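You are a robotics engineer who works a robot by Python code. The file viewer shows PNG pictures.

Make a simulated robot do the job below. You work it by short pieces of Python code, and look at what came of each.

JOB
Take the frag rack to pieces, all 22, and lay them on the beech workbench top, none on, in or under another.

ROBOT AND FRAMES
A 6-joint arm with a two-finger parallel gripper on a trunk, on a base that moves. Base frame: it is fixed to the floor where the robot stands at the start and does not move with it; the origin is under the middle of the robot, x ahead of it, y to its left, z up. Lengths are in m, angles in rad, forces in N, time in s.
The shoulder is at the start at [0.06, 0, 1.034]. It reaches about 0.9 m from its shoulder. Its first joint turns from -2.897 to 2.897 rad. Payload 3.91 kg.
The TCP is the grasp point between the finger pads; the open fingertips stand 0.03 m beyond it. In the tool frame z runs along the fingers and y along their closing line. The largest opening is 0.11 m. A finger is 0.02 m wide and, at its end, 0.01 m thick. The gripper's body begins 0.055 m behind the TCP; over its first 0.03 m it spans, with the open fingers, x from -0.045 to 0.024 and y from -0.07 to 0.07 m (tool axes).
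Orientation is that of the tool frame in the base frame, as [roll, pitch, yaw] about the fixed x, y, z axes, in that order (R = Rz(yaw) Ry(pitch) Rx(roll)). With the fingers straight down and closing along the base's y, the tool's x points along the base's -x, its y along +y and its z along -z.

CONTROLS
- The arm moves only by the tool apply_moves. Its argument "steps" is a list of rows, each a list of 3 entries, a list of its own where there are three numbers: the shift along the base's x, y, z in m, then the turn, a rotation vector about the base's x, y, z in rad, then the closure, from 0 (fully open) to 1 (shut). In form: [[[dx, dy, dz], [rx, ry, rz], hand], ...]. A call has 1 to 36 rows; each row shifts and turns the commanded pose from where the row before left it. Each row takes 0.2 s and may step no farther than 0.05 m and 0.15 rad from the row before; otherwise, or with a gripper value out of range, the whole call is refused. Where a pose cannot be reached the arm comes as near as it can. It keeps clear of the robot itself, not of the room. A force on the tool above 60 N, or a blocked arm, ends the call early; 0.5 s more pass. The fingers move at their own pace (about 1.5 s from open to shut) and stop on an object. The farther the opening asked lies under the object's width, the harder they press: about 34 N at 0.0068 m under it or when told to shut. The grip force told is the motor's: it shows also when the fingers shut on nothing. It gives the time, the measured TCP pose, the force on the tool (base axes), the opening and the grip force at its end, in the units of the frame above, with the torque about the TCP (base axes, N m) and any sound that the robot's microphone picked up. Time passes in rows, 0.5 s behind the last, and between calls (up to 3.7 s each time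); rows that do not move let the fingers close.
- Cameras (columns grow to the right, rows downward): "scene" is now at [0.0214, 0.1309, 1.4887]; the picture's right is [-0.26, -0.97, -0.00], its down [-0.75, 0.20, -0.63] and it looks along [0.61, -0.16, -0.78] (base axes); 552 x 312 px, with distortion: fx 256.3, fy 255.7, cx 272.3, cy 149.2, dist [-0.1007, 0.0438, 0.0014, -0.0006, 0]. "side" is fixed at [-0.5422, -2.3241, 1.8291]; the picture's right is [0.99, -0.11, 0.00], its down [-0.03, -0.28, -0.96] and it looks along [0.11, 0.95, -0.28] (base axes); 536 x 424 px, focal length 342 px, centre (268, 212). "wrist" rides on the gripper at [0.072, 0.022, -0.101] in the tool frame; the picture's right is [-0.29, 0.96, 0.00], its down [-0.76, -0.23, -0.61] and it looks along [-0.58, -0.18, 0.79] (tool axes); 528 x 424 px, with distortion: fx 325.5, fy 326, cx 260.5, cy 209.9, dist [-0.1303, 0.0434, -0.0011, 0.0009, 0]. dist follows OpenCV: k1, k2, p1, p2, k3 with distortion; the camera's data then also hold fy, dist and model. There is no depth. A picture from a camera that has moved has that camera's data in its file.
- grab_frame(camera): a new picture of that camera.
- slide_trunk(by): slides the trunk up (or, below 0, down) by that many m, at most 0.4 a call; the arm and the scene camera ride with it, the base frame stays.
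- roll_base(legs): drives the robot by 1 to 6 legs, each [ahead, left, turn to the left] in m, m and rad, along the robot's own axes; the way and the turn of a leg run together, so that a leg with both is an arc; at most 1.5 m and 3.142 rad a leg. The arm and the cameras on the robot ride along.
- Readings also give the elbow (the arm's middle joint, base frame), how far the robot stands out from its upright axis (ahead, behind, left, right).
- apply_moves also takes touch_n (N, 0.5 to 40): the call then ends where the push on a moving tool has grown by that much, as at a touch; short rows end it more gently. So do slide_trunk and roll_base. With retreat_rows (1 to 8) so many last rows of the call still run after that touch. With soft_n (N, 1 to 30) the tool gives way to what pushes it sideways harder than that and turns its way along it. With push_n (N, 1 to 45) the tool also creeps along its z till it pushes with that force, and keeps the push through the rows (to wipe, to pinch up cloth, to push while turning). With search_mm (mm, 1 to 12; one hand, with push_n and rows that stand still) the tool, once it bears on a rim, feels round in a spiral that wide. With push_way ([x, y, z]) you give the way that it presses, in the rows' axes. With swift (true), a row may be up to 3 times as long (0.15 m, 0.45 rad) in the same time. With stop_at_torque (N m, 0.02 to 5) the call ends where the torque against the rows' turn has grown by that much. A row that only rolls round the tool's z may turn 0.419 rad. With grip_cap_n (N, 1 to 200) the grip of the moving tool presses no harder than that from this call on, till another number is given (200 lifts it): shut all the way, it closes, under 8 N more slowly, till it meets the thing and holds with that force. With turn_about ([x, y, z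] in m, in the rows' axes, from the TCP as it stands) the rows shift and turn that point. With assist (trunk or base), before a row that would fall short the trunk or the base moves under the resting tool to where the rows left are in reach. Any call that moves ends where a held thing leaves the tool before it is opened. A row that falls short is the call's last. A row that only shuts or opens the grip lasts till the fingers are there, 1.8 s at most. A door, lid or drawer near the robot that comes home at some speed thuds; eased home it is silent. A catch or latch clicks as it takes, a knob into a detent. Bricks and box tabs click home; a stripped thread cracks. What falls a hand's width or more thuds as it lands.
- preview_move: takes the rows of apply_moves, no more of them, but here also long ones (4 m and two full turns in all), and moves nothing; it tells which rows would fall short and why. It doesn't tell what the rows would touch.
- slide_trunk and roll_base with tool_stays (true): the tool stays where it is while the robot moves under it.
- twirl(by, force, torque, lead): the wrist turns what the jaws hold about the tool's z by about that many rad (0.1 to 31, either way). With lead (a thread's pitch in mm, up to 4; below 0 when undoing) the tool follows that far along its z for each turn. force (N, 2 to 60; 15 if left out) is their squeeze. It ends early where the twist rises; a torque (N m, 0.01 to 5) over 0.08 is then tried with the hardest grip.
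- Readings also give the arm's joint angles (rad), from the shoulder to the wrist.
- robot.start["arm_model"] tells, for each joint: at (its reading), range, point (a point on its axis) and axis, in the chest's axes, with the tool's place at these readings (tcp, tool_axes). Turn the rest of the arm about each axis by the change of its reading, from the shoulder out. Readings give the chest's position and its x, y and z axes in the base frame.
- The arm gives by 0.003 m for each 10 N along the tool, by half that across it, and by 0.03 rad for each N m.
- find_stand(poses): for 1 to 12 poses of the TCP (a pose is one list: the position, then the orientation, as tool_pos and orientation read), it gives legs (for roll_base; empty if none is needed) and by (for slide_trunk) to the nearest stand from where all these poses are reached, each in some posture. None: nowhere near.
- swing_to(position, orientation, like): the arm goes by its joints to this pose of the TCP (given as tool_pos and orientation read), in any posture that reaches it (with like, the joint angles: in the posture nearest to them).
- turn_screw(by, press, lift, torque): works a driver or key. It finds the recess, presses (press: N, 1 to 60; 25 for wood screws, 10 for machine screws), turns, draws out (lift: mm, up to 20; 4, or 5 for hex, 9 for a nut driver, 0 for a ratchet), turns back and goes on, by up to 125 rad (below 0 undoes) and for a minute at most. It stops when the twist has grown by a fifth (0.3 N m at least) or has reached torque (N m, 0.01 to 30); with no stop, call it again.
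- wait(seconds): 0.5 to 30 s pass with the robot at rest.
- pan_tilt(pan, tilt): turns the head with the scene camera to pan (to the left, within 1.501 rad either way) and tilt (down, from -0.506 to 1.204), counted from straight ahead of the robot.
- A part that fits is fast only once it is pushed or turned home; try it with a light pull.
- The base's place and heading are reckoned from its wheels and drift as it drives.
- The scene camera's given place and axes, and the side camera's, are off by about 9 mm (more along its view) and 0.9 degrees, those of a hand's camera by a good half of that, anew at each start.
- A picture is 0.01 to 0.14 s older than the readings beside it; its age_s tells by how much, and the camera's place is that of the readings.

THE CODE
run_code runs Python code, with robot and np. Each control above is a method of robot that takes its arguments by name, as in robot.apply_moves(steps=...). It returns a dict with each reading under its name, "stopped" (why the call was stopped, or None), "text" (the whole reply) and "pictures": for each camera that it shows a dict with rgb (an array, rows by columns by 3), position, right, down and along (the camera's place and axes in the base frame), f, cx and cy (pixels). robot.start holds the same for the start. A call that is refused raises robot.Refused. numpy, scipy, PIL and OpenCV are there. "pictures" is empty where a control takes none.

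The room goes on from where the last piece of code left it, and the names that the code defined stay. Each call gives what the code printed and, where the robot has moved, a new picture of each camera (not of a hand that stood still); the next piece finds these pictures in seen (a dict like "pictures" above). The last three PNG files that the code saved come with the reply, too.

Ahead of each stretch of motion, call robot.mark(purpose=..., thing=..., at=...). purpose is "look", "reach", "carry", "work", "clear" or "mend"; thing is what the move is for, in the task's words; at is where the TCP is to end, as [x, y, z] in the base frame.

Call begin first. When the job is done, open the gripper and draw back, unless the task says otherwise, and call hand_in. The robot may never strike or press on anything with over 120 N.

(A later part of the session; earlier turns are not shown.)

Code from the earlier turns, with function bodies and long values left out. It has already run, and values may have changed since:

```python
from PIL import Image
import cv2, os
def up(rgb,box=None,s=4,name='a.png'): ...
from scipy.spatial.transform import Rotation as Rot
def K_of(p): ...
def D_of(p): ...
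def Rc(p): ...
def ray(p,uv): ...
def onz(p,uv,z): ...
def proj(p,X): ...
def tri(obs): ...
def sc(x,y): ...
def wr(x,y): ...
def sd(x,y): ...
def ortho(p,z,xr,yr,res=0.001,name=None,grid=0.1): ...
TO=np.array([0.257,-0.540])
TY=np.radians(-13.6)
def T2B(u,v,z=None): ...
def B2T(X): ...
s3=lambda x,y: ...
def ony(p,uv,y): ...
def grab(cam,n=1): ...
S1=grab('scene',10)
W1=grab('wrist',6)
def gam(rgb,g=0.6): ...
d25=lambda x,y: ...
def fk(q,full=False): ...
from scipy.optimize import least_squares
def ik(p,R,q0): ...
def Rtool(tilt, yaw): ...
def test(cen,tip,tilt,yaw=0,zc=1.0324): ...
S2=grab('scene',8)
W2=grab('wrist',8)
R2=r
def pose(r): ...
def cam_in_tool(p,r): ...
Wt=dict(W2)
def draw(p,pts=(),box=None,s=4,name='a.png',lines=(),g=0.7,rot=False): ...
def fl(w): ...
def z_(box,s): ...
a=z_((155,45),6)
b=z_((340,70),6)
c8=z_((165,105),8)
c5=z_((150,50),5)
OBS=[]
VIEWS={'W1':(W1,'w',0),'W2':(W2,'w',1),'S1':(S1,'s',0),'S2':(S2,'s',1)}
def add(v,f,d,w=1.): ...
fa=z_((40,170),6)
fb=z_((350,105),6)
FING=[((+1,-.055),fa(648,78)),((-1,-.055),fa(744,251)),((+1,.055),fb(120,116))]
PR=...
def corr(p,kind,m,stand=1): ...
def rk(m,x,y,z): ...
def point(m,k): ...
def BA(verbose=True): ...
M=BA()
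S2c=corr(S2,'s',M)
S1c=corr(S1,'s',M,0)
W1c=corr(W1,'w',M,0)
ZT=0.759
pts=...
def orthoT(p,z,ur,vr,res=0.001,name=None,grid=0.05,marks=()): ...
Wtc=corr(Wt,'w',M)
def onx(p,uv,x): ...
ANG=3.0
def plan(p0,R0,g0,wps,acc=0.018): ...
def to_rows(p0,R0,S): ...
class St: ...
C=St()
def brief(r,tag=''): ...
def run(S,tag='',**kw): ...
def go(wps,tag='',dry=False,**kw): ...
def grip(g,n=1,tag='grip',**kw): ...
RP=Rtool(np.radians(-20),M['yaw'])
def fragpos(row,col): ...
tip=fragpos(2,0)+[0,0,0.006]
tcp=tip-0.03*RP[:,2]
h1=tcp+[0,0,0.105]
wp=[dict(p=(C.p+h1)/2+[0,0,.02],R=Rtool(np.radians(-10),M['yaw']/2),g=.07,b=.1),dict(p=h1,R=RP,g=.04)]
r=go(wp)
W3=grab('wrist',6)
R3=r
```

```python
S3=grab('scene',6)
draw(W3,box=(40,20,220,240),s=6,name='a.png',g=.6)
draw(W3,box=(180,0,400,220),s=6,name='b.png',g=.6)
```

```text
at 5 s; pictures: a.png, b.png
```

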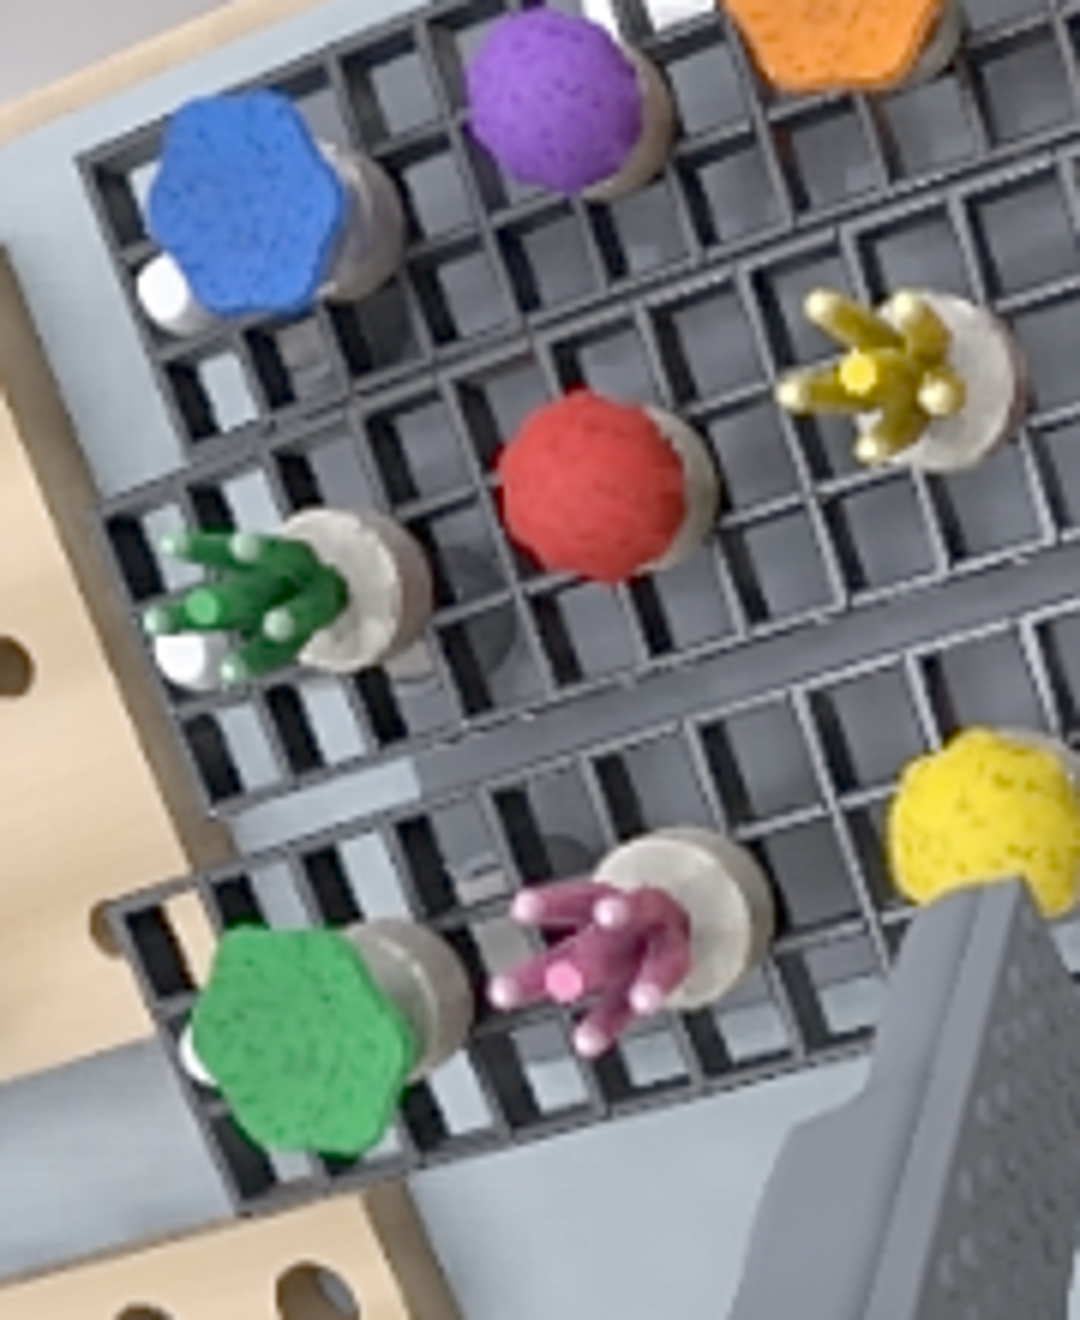

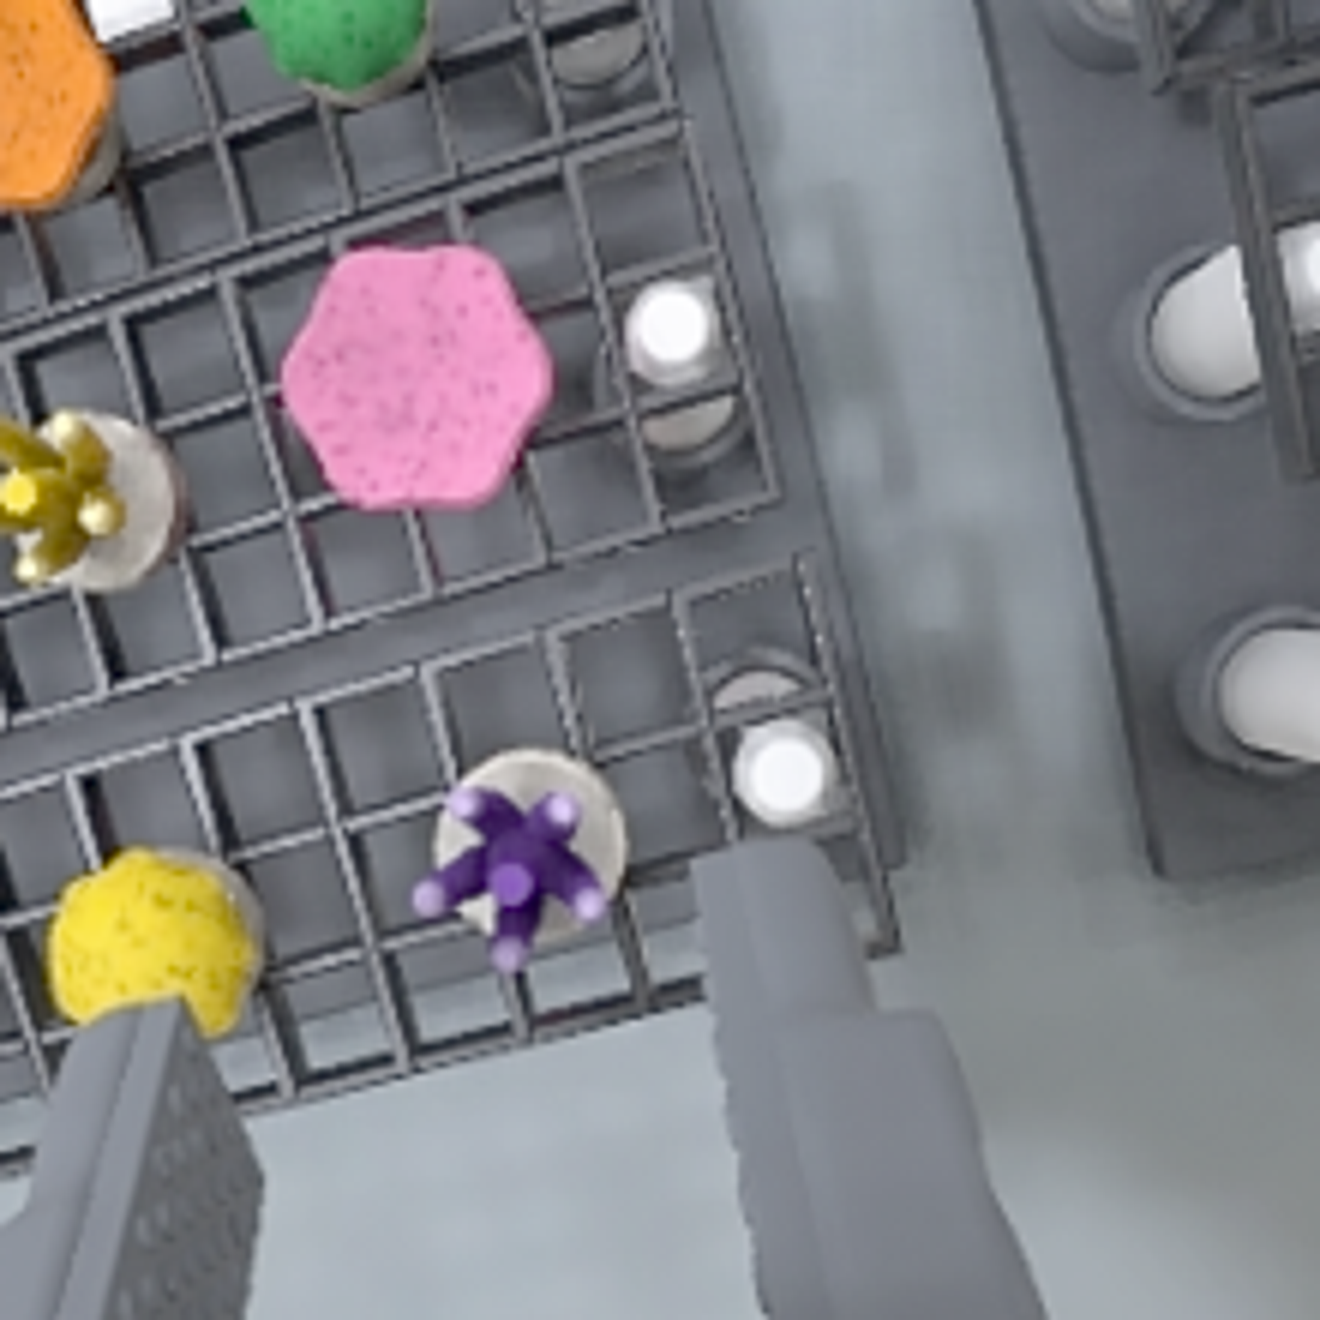

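```python
VIEWS['W3']=(W3,'w',1)
a3=z_((40,20),6);b3=z_((180,0),6);a=z_((155,45),6)
g=lambda r,i,j:('grid',r,i,j)
add('W3',b3,{g(2,7,-1.5):(806,560),g(2,6,-1.5):(678,597),g(2,4,-1.5):(428,669),g(2,2,-1.5):(189,740),g(2,6,-.5):(707,727),g(2,3,-.5):(337,829),g(2,3,1.5):(404,1068),g(2,7,1.5):(894,948),
 g(1,7,1.5):(775,497),g(1,5,1.5):(546,565),g(1,2,1.5):(210,662),g(1,7,-1.5):(684,126),g(1,3,-1.5):(224,278),('peg',2,1):(784,773),('peg',1,1):(672,323),
 ('f','purpledisc'):(530,843),('f','pinkplate'):(415,377),('base',1,1):(912,860)})
add('W3',a3,{('cor',0,-1,-1):(74,155),('cor',2,-1,-1):(102,905),('cor',2,-1,1):(242,1216),('cor',1,-1,1):(210,816),('peg',0,-1):(163,295),('peg',1,-1):(186,657),('f','purpleball'):(554,101),('f','redball'):(591,487),
 ('f','yellowdisc'):(925,380),('f','pinkdisc'):(668,922),('f','greendisc'):(322,592),('f','greenplate'):(300,1040),('f','blueplate'):(245,203),('f','pinktip'):(565,981),('f','yellowtip'):(858,372)})
add('W3',b3,{('f','yellowball'):(152,950)},.5)
add('W3',s3,{('f','orangeplate'):(537,45)},.5)
add('W2',a,{('f','purpledisc'):(1138,1072),('f','yellowdisc'):(874,733),('f','pinkdisc'):(628,1088),('f','greendisc'):(350,762),('f','greenplate'):(364,1165),('f','pinkplate'):(1158,777),('f','blueplate'):(311,440),('f','orangeplate'):(874,410),('f','pinktip'):(622,1213),('f','yellowtip'):(888,833)})
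FING+=[((1,.02015),b3(690,860)),((1,-.02015),b3(183,995)),((-1,-.02015),b3(266,1185))]
M=BA()
def inrack(X):
    c,s=np.cos(M['yaw']),np.sin(M['yaw']);d=np.array(X)[:2]-[M['x0'],M['y0']];return np.array([c*d[0]+s*d[1],-s*d[0]+c*d[1],X[2]])
for k in sorted({o[1] for o in OBS if o[1][0]=='f'}):
    X=inrack(point(M,k));row=int(round(X[0]/M['d']))+1;col=int(round((4.5-X[1]/M['p'])/3))
    print(k[1],row,col,((X-inrack(fragpos(row,col)))*1000).round(1))
```

```text
W1 rms 0.35 []
W2 rms 0.31 []
S1 rms 0.17 []
S2 rms 0.24 []
W3 rms 0.41 []
fing [-1.   0.  -0.2  0.2  0.5  0.1 -1.   0.4  0.8 -0.4  0.6 -0.6]
{'x0': (0.4882, 0.0008), 'y0': (-0.1242, 0.0007), 'yaw': (-0.2354, 0.0035), 'p': (0.0167, 0.0001), 'd': (0.0603, 0.0003), 'z0': (0.8302, 0.0014), 'dz': (0.0295, 0.0004), 'hp': (0.0017, 0.0004), 'rib': (0.0019, 0.0003), 'zb': (0.7771, 0.0018), 'bw': (0.1297, 0.0006), 'bf': (-0.0997, 0.0006), 'bb': (0.0901, 0.0007), 'fw': (0.0095, 0.0003), 'ft': (0.0301, 0.0007), 'wt0': (0.0016, 0.0004), 'wr0': (-0.0002, 0.0035), 'wt1': (-0.0009, 0.0007), 'wr1': (-0.0, 0.0022), 'wt2': (-0.0061, 0.001), 'wr2': (0.0081, 0.0031), 'st0': (0.0053, 0.0054), 'sr0': (-0.0004, 0.0057), 'st1': (-0.0004, 0.0046), 'sr1': (-0.0167, 0.0065), 'st2': (0.0037, 0.0041), 'sr2': (-0.0004, 0.0053), 'dr0_0': (-0.0021, 0.0015), 'dr0_1': (0.0018, 0.002), 'dr0_2': (-0.0016, 0.0036), 'greendiscx': (0.4701, 0.0009), 'greendiscy': (-0.1976, 0.001), 'greendiscz': (0.8695, 0.0017), 'pinkdiscx': (0.5406, 0.0009), 'pinkdiscy': (-0.163, 0.0009), 'pinkdiscz': (0.8967, 0.0017), 'yellowtipx': (0.4945, 0.0008), 'yellowtipy': (-0.1002, 0.0007), 'yellowtipz': (0.8996, 0.0015), 'orangeplatex': (0.4357, 0.0009), 'orangeplatey': (-0.0856, 0.0008), 'orangeplatez': (0.8557, 0.0018), 'greenplatex': (0.5291, 0.0009), 'greenplatey': (-0.2112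, 0.001), 'greenplatez': (0.9154, 0.0015), 'greenballx': (0.4477, 0.0016), 'greenbally': (-0.037, 0.0009), 'greenballz': (0.8462, 0.0035), 'pinktipx': (0.5417, 0.0008), 'pinktipy': (-0.1631, 0.0008), 'pinktipz': (0.9295, 0.0015), 'blueplatex': (0.4121, 0.0009), 'blueplatey': (-0.1831, 0.0009), 'blueplatez': (0.8557, 0.0015), 'pinkplatex': (0.5057, 0.0008), 'pinkplatey': (-0.051, 0.0007), 'pinkplatez': (0.8858, 0.0015), 'purpleballx': (0.4239, 0.0009), 'purplebally': (-0.1345, 0.0008), 'purpleballz': (0.8466, 0.0014), 'redballx': (0.4822, 0.0008), 'redbally': (-0.1485, 0.0008), 'redballz': (0.8769, 0.0015), 'purplediscx': (0.5638, 0.0009), 'purplediscy': (-0.065, 0.0007), 'purplediscz': (0.8976, 0.0017), 'yellowdiscx': (0.4931, 0.0008), 'yellowdiscy': (-0.1002, 0.0007), 'yellowdiscz': (0.8677, 0.0016), 'yellowballx': (0.5522, 0.0011), 'yellowbally': (-0.1136, 0.0008), 'yellowballz': (0.9063, 0.0018)}
blueplate 0 3 [ 0.1  0.3 25.6]
greenball 0 0 [ 0.6  0.  16. ]
greendisc 1 3 [-0.5 -0.3  9.9]
greenplate 2 3 [-0.2  0.2 26.2]
orangeplate 0 1 [ 0.3  0.2 25.5]
pinkdisc 2 2 [-0.3 -0.5  7.5]
pinkplate 1 0 [-0.1 -0.1 26.1]
pinktip 2 2 [ 0.8 -0.3 40.3]
purpleball 0 2 [ 0.2  0.1 16.5]
purpledisc 2 0 [-0.5 -0.1  8.4]
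redball 1 2 [-0.2  0.1 17.2]
yellowball 2 1 [-0.6  0.1 17.1]
yellowdisc 1 1 [-0.8 -0.7  8. ]
yellowtip 1 1 [ 0.5 -0.3 39.9]
at 5 s; pictures: none, as the robot has not moved
```

```python
RP=Rtool(np.radians(-20),M['yaw']);UU=np.array([np.cos(M['yaw']),np.sin(M['yaw']),0]);VV=np.array([-UU[1],UU[0],0]);ZZ=np.array([0,0,1.])
def grasp_tcp(row,col,h=0.005,du=-0.003): return fragpos(row,col)+du*UU+h*ZZ-0.03*RP[:,2]
tcp=grasp_tcp(2,0)
robot.mark(purpose='reach',thing='purple frag, top shelf',at=[float(x) for x in tcp])
r=go([dict(p=tcp+.05*ZZ,R=RP,g=.036,b=.02,v=.03),dict(p=tcp+.012*ZZ,v=.015)])
W4=grab('wrist',4);R4=r
def circ(c,rad,n=40,ax=(np.array([1.,0,0]),np.array([0,1.,0]))): return [c+rad*(np.cos(t)*ax[0]+np.sin(t)*ax[1]) for t in np.linspace(0,2*np.pi,n)]
draw(corr(W4,'w',M),pts=[point(M,('grid',rw,i,j)) for rw in (1,2) for i in range(-7,8) for j in(-1.5,-.5,.5,1.5)],lines=[circ(fragpos(2,0)+.008*ZZ,.012)],box=(100,0,440,260),s=4,name='a.png')
```

```text
t 6.2 stop: None | T [0.1932 0.534  0.9337] err mm [-1.1  0.3 -0.7] rot [-0.001  0.006 -0.004] F [0.5, 0.4, -0.4] Tq [-0.04, 0.01, 0.01] w 0.036 ff 0.0
    ["joints allow a turn about the tool's z of: [3.316, -2.618]"]
at 6 s; pictures: scene, wrist, side, a.png
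```

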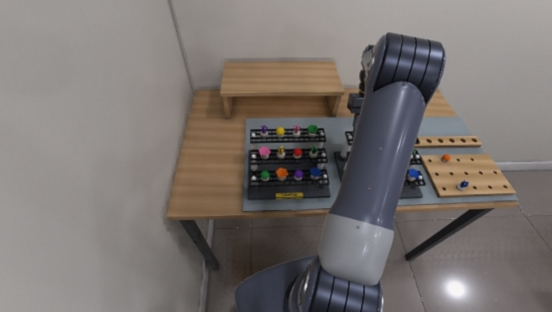

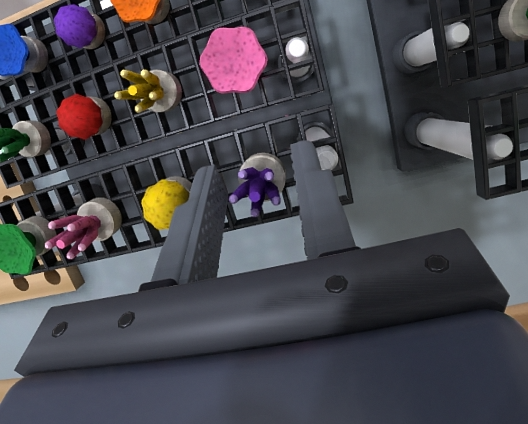

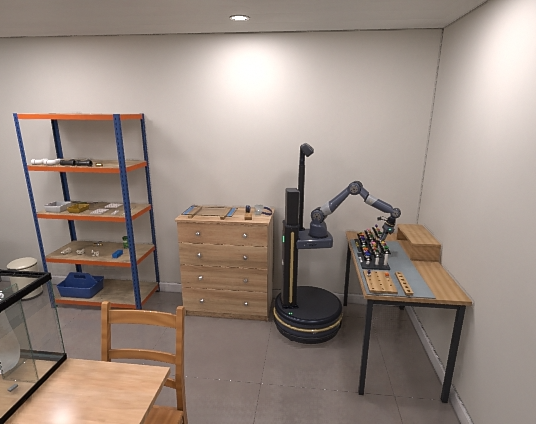

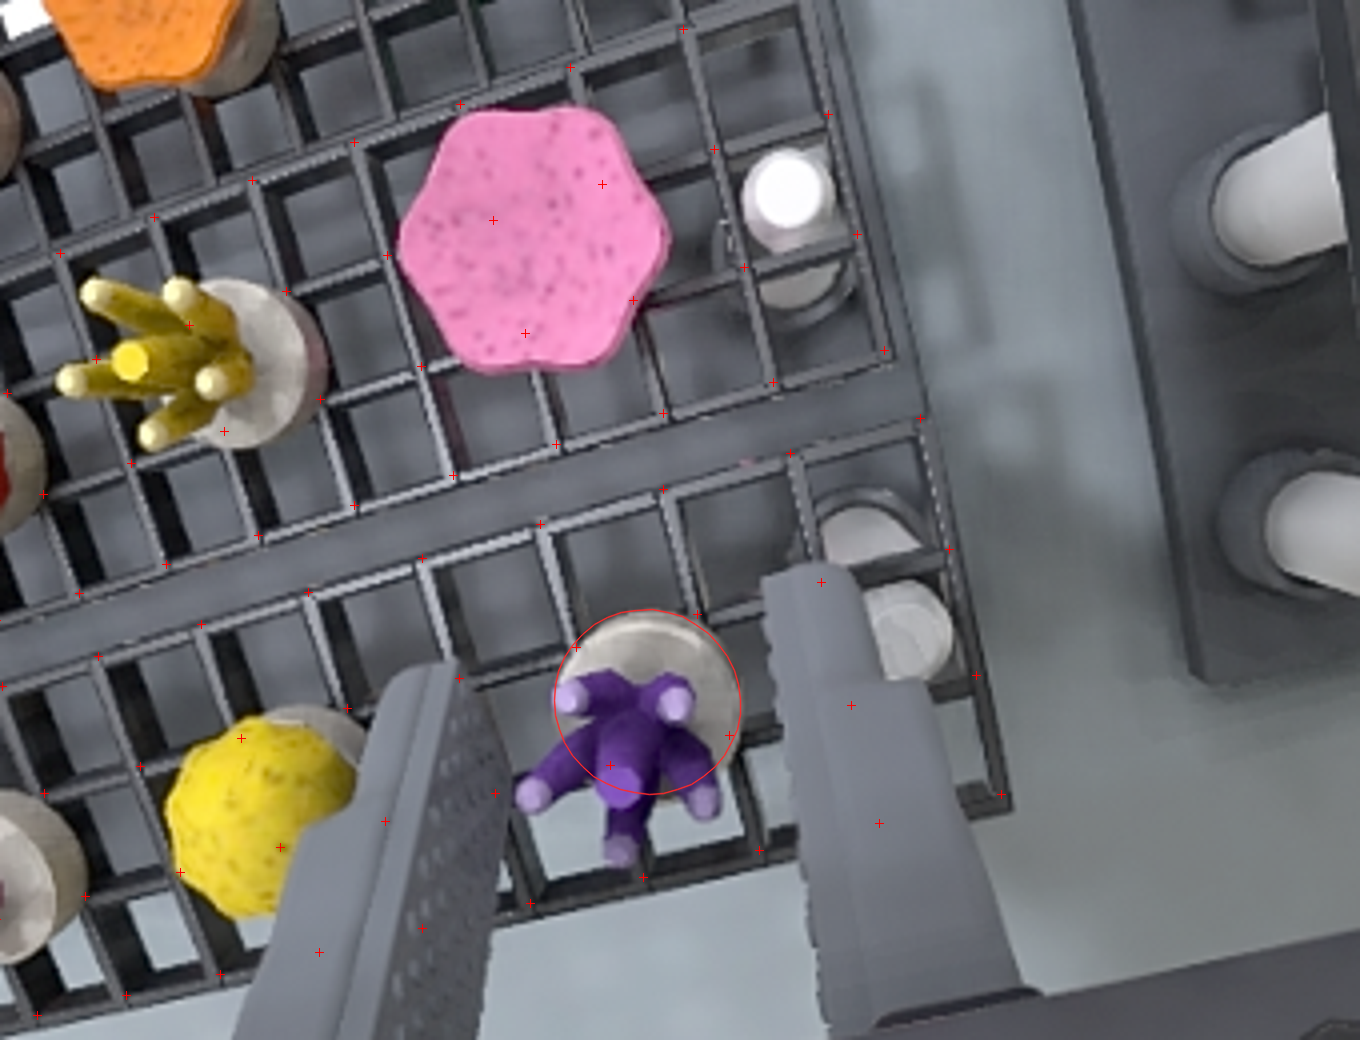

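```python
r=go([dict(p=tcp,v=.006)],touch_n=4)
if not r['stopped']:
    r=grip(0.0,1,grip_cap_n=12)
    W5=grab('wrist',2);R5=r
    robot.mark(purpose='work',thing='purple frag, top shelf',at=[float(x) for x in C.p+.035*ZZ])
    r=go([dict(p=C.p+.035*ZZ,v=.01)],touch_n=10)
    W6=grab('wrist',4);R6=r
    draw(W5,box=(150,80,400,280),s=4,name='a.png');draw(W6,box=(150,80,400,280),s=4,name='b.png')
    up(grab('side',6)['rgb'],(355,205,415,265),14,'c.png')
```

```text
t 7.5 stop: stopped in row 3: the force on the tool changed by as much as was asked; the commanded pose now lies on the row's line, as far along as the tool got | T [0.1935 0.5336 0.927 ] err mm [-1.  -0.2  4.6] rot [-0.002  0.003 -0.002] F [0.5, 0.1, -0.6] Tq [-0.01, -0.02, -0.01] w 0.036 ff 0.0
    ["joints allow a turn about the tool's z of: [3.316, -2.618]", "stopped in row 3: the force on the tool changed by as much as was asked; the commanded pose now lies on the row's line, as far along as the tool got"]
at 8 s; pictures: scene, wrist, side
```

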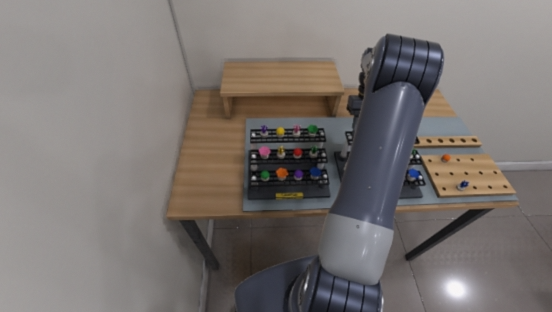

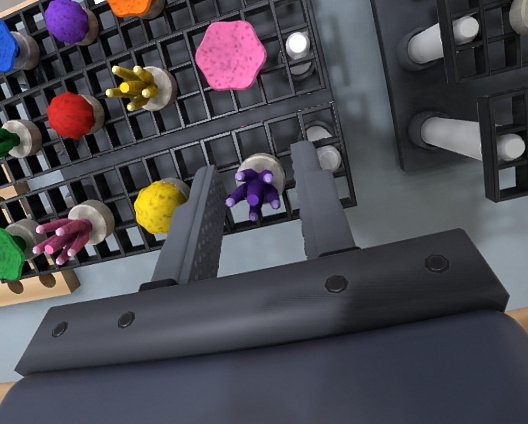

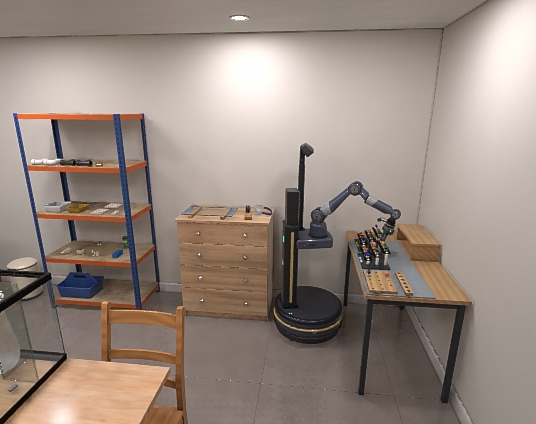

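```python
W5=grab('wrist',6);R5=r
print(r['text'])
print(len(plan(tcp+.012*ZZ,RP,.036,[dict(p=tcp,v=.006)])),[round((s[0]-tcp)[2],4) for s in plan(tcp+.012*ZZ,RP,.036,[dict(p=tcp,v=.006)])])
print(cam_in_tool(W5,R5)[0],cam_in_tool(W4,R4)[0],cam_in_tool(W3,R3)[0])
draw(corr(W5,'w',M),pts=[point(M,('grid',rw,i,j)) for rw in (1,2) for i in range(-7,8) for j in(-1.5,-.5,.5,1.5)],lines=[circ(fragpos(2,0)+.008*ZZ,.012)],box=(170,80,390,260),s=7,name='a.png',g=.6)
```

```text
t: 7.5
tool_pos: [0.5705, -0.0669, 0.927]
orientation: [-3.139, -0.352, 2.903]
ft_force: [0.5, 0.1, -0.6]
ft_torque: [-0.01, -0.02, -0.01]
grip_width: 0.036
finger_force: 0.0
joint angles: [0.578, 0.923, 0.0, 1.047, -0.117, 1.504, -0.314]
elbow: [0.3888, 0.0782, 1.2797]
joints allow a turn about the tool's z of: [3.316, -2.618]
trunk travel left (down, up): [-0.474, 0.116]
robot x, y, heading: [0.107, 0.2261, -0.003]
stands out: [0.602, 0.296, 0.296, 0.367]
chest position: [0.1041, 0.2295, 1.0342]
chest axes: [[1.0, -0.0031, -0.0009], [0.0031, 1.0, 0.0003], [0.0009, -0.0003, 1.0]]
head pan, tilt: [-0.26, 0.892]
stopped in row 3: the force on the tool changed by as much as was asked; the commanded pose now lies on the row's line, as far along as the tool got
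3 [np.float64(0.008), np.float64(0.0038), np.float64(0.0)]
[ 0.0715  0.0208 -0.0998] [ 0.0728  0.0222 -0.1021] [ 0.0732  0.0218 -0.1009]
at 8 s; pictures: a.png
```

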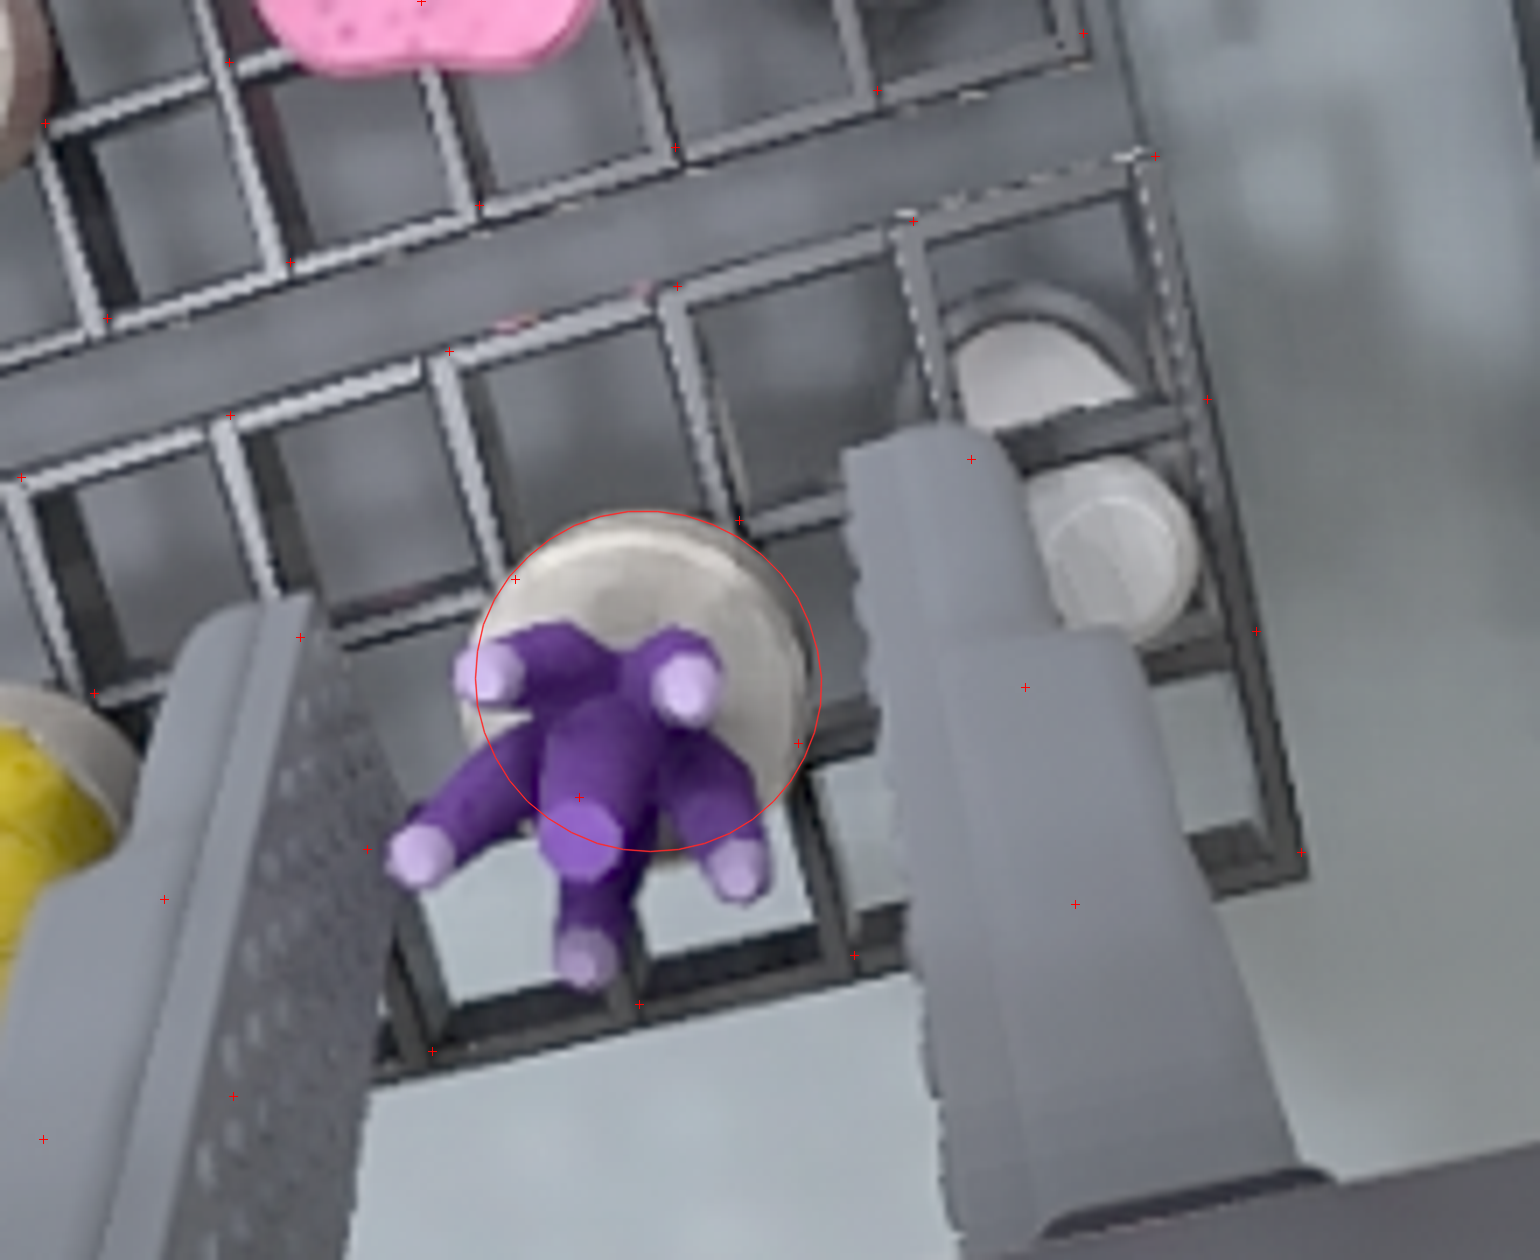

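```python
VIEWS['W4']=(W4,'w',1);VIEWS['W5']=(W5,'w',1)
a4=z_((100,0),4);a5=z_((170,80),7)
add('W4',a4,{g(2,7,-1.5):(919,424),g(2,6,-1.5):(792,459),g(2,5,-1.5):(665,494),g(2,4,-1.5):(541,529),g(2,3,-1.5):(422,563),g(2,2,-1.5):(308,597),g(2,1,-1.5):(200,629),g(2,7,1.5):(1003,802),g(2,3,1.5):(531,913),g(2,0,1.5):(218,978),
 g(1,7,1.5):(886,354),g(1,5,1.5):(664,417),g(1,3,1.5):(453,478),g(1,1,1.5):(259,539),g(1,3,-1.5):(355,146),g(1,6,-1.5):(684,33),('peg',1,1):(789,190),('peg',2,1):(912,634),('f','pinkplate'):(533,238),('f','yellowtip'):(132,360)})
add('W5',a5,{g(2,7,-1.5):(1146,165),g(2,6,-1.5):(902,231),g(2,5,-1.5):(668,296),g(2,4,-1.5):(440,360),g(2,3,-1.5):(219,424),g(2,7,1.5):(1290,862),g(2,5,1.5):(842,966),g(2,3,1.5):(420,1060),
  g(1,7,1.5):(1074,50),g(1,5,1.5):(668,156),g(1,3,1.5):(280,270),('peg',2,1):(1118,558)})
FING+=[((1,.018),a5(840,452)),((1,-.018),a5(310,594))]
M=BA()
t,R=pose(R5)
for sx in(-1,0,1):
    print((inrack(t+R@[sx*.01,0.018,.03])-inrack(fragpos(2,0)))*1000,(inrack(t+R@[sx*.01,-0.018,.03])-inrack(fragpos(2,0)))*1000)
```

```text
W1 rms 0.35 []
W2 rms 0.32 []
S1 rms 0.17 []
S2 rms 0.24 []
W3 rms 0.41 []
W4 rms 0.48 [(('peg', 2, 1), array([-2.3,  0.6]))]
W5 rms 0.42 [(('grid', 1, 7, 1.5), array([ 0.2, -1.2])), (('peg', 2, 1), array([-1.4,  0.3]))]
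fing [-1.3  0.2 -0.4  0.3  0.7 -0.  -0.9  0.3  0.6 -0.3  0.5 -0.5 -0.6  0.3  1.1 -0.5]
{'x0': (0.4886, 0.0005), 'y0': (-0.1244, 0.0005), 'yaw': (-0.2365, 0.0033), 'p': (0.0167, 0.0001), 'd': (0.0602, 0.0002), 'z0': (0.8301, 0.0011), 'dz': (0.0297, 0.0003), 'hp': (0.0018, 0.0004), 'rib': (0.0019, 0.0003), 'zb': (0.7774, 0.0016), 'bw': (0.1296, 0.0005), 'bf': (-0.0996, 0.0006), 'bb': (0.0901, 0.0007), 'fw': (0.0095, 0.0002), 'ft': (0.0301, 0.0007), 'wt0': (0.0017, 0.0003), 'wr0': (0.0011, 0.0026), 'wt1': (-0.0012, 0.0006), 'wr1': (0.0005, 0.0018), 'wt2': (-0.0057, 0.0009), 'wr2': (0.0074, 0.0029), 'st0': (0.0054, 0.0055), 'sr0': (-0.0009, 0.0056), 'st1': (-0.0005, 0.0046), 'sr1': (-0.017, 0.0066), 'st2': (0.0044, 0.004), 'sr2': (-0.0007, 0.0053), 'dr0_0': (-0.002, 0.0014), 'dr0_1': (0.0022, 0.002), 'dr0_2': (-0.0018, 0.0036), 'greendiscx': (0.4705, 0.0008), 'greendiscy': (-0.1977, 0.0009), 'greendiscz': (0.8696, 0.0015), 'pinkdiscx': (0.5409, 0.0007), 'pinkdiscy': (-0.1632, 0.0008), 'pinkdiscz': (0.8968, 0.0015), 'yellowtipx': (0.4949, 0.0005), 'yellowtipy': (-0.1004, 0.0005), 'yellowtipz': (0.8995, 0.0012), 'orangeplatex': (0.4362, 0.0007), 'orangeplatey': (-0.0858, 0.0007), 'orangeplatez': (0.8557, 0.0016), 'greenplatex': (0.5293, 0.0007), 'greenplatey': (-0.2113, 0.0009), 'greenplatez': (0.9155, 0.0013), 'greenballx': (0.4481, 0.0015), 'greenbally': (-0.0373, 0.0008), 'greenballz': (0.8464, 0.0034), 'pinktipx': (0.5419, 0.0006), 'pinktipy': (-0.1633, 0.0007), 'pinktipz': (0.9296, 0.0014), 'blueplatex': (0.4125, 0.0007), 'blueplatey': (-0.1832, 0.0008), 'blueplatez': (0.8557, 0.0014), 'pinkplatex': (0.5062, 0.0005), 'pinkplatey': (-0.051, 0.0005), 'pinkplatez': (0.8856, 0.0013), 'purpleballx': (0.4244, 0.0007), 'purplebally': (-0.1347, 0.0007), 'purpleballz': (0.8467, 0.0012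), 'redballx': (0.4825, 0.0006), 'redbally': (-0.1486, 0.0007), 'redballz': (0.877, 0.0014), 'purplediscx': (0.5642, 0.0007), 'purplediscy': (-0.0653, 0.0005), 'purplediscz': (0.8978, 0.0015), 'yellowdiscx': (0.4935, 0.0006), 'yellowdiscy': (-0.1005, 0.0006), 'yellowdiscz': (0.8678, 0.0015), 'yellowballx': (0.5524, 0.0009), 'yellowbally': (-0.1138, 0.0007), 'yellowballz': (0.9064, 0.0016)}
[ 5.0652 17.7896  5.8656] [  5.0209 -18.2103   5.9532]
[-4.3217 17.8095  9.3133] [ -4.3659 -18.1904   9.4009]
[-13.7085  17.8294  12.7611] [-13.7528 -18.1704  12.8487]
at 8 s; pictures: none, as the robot has not moved
```

```python
C.R=RP
S=[(C.p-ZZ*0.001*k,RP,.036) for k in range(1,5)]
r=run(S,touch_n=4)
```

```text
t 8.8 stop: stopped in row 4: the force on the tool changed by as much as was asked; the commanded pose now lies on the row's line, as far along as the tool got | T [0.1937 0.534  0.9269] err mm [0.3 0.4 3.9] rot [-0.002  0.003 -0.002] F [0.1, -1.1, -0.1] Tq [0.03, 0.0, -0.02] w 0.036 ff 0.2
    ["joints allow a turn about the tool's z of: [3.316, -2.618]", "stopped in row 4: the force on the tool changed by as much as was asked; the commanded pose now lies on the row's line, as far along as the tool got"]
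at 9 s; pictures: scene, wrist, side
```

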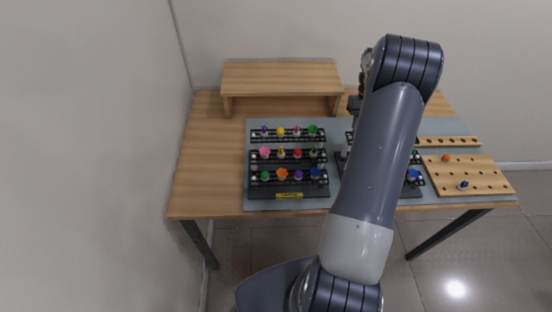

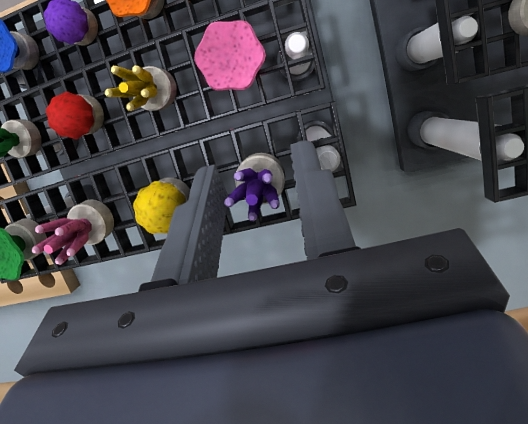

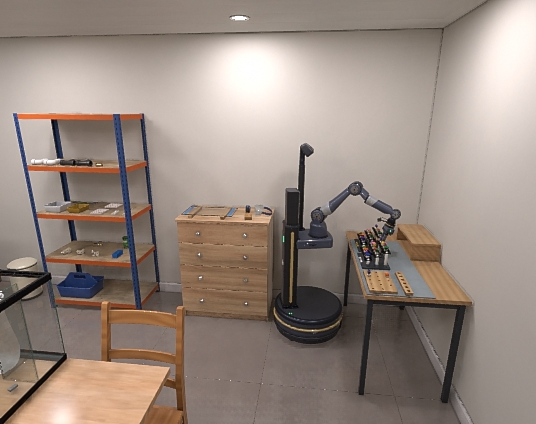

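```python
C.R=RP
S=[(C.p,RP,.029)]*2+[(C.p-ZZ*0.001*k,RP,.029) for k in range(1,5)]
r=run(S,touch_n=4)
W6=grab('wrist',6);R6=r
draw(corr(W6,'w',M),pts=[point(M,('grid',rw,i,j)) for rw in (1,2) for i in range(-7,8) for j in(-1.5,-.5,.5,1.5)],box=(170,80,390,260),s=6,name='a.png',g=.6)
```

```text
t 10.6 stop: stopped in row 5: the force on the tool changed by as much as was asked; the commanded pose now lies on the row's line, as far along as the tool got | T [0.1953 0.5341 0.9262] err mm [ 1.6 -0.3  3.3] rot [ 0.     0.003 -0.001] F [0.3, 0.4, 1.5] Tq [0.04, 0.0, 0.0] w 0.0292 ff 0.1
    ["joints allow a turn about the tool's z of: [3.316, -2.618]", "stopped in row 5: the force on the tool changed by as much as was asked; the commanded pose now lies on the row's line, as far along as the tool got"]
at 11 s; pictures: scene, wrist, side, a.png
```

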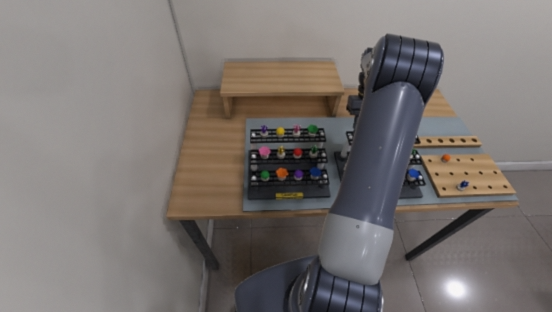

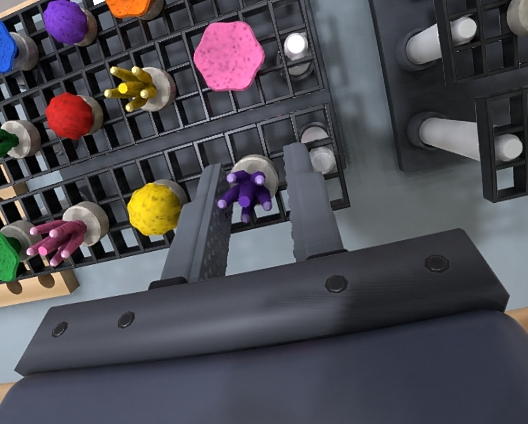

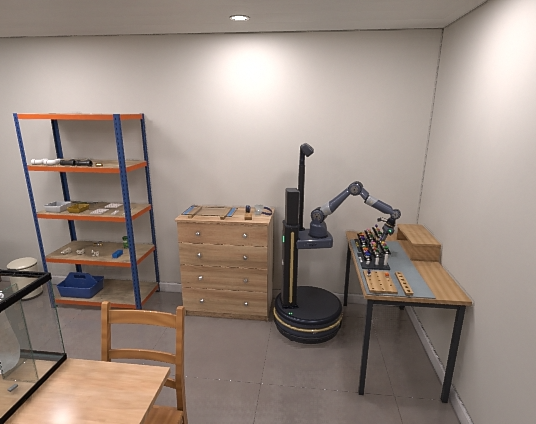

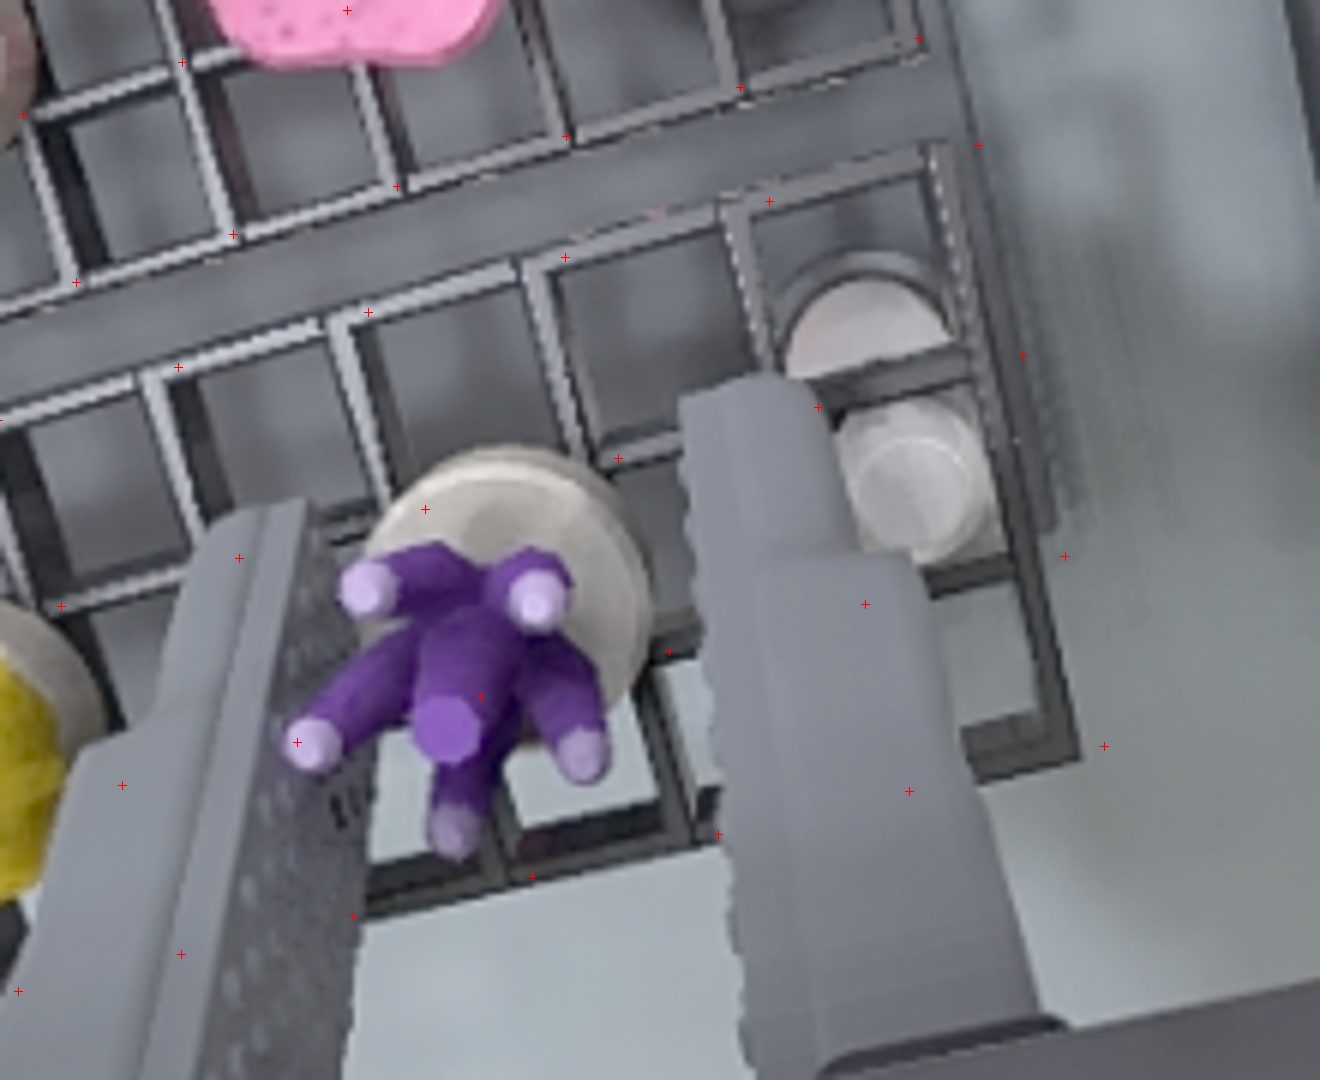

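```python
C.R=RP
p=C.p+0.0012*ZZ-0.001*UU
r=run([(p,RP,.029),(p,RP,0.0)],grip_cap_n=12)
W7=grab('wrist',3);R7=r
draw(W7,box=(170,80,390,260),s=5,name='a.png',g=.6)
```

```text
t 11.9 stop: None | T [0.1923 0.534  0.9269] err mm [-1.9  0.4 -0.5] rot [-0.     0.001 -0.001] F [0.6, 0.2, 0.1] Tq [-0.05, 0.05, 0.02] w 0.0234 ff 9.8
    ["joints allow a turn about the tool's z of: [3.316, -2.618]"]
at 12 s; pictures: scene, wrist, side, a.png
```

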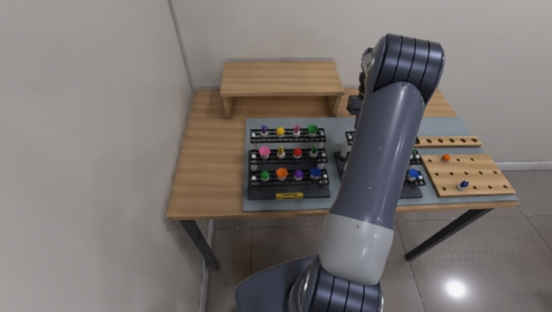

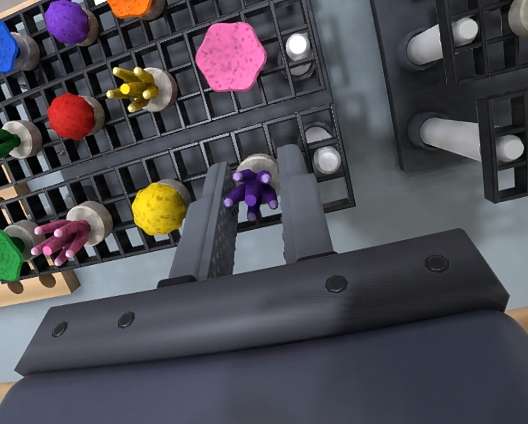

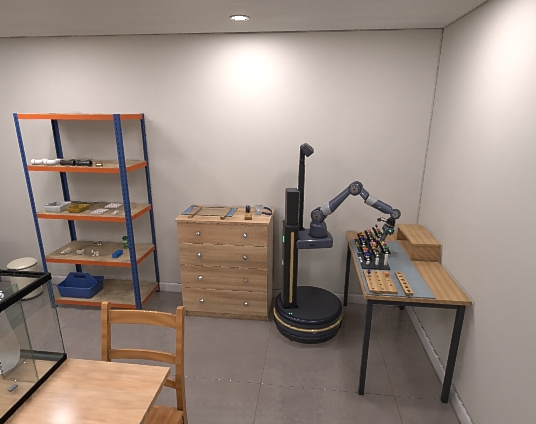

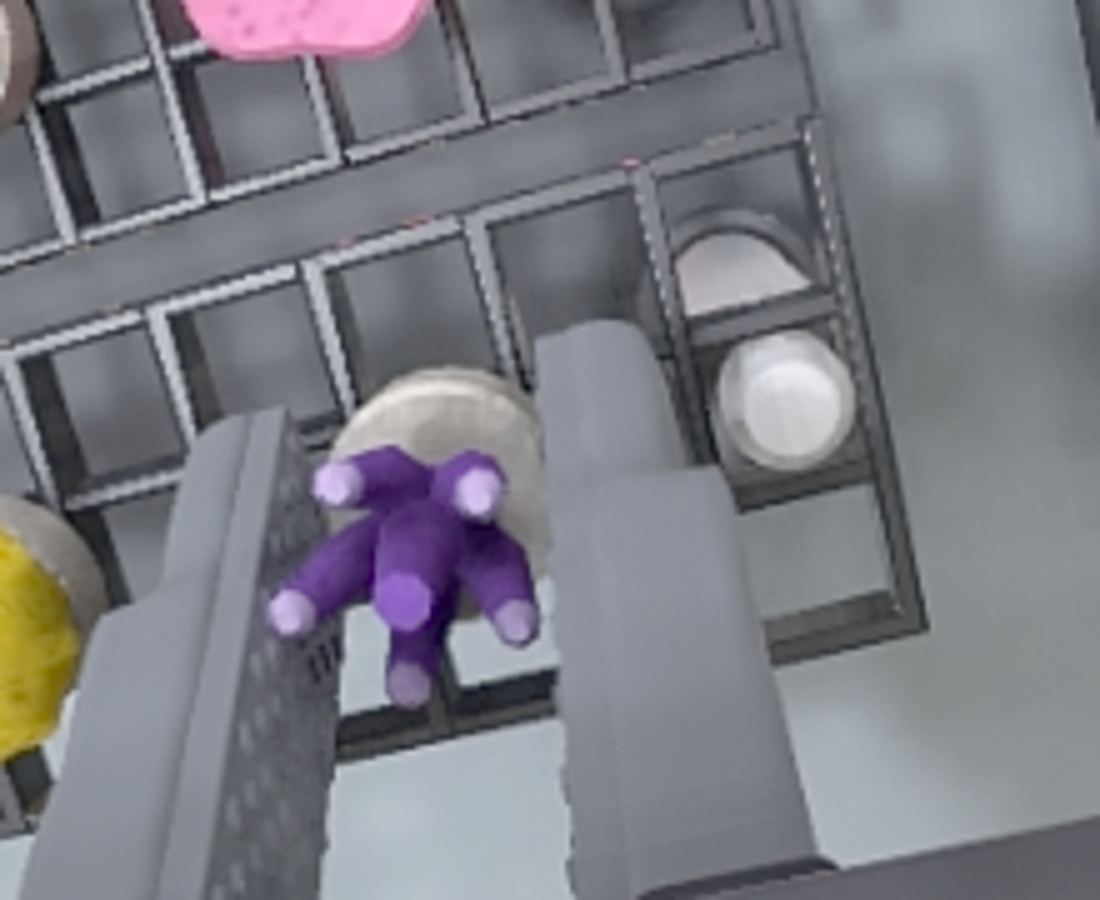

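```python
robot.mark(purpose='work',thing='purple frag, top shelf',at=[float(x) for x in C.p+.035*ZZ])
r=go([dict(p=C.p+.035*ZZ,v=.005)],touch_n=8)
W8=grab('wrist',4);R8=r
draw(W8,box=(150,60,390,260),s=5,name='a.png',g=.6)
up(gam(grab('side',10)['rgb']),(355,205,415,265),14,'c.png')
```

```text
t 13.9 stop: None | T [0.1942 0.5342 0.9617] err mm [-0.   0.1 -0.7] rot [-0.     0.001 -0.001] F [-0.3, -0.7, -0.3] Tq [-0.01, 0.01, 0.0] w 0.0234 ff 10.1
    ["joints allow a turn about the tool's z of: [3.316, -2.618]"]
at 14 s; pictures: scene, wrist, side, a.png, c.png
```

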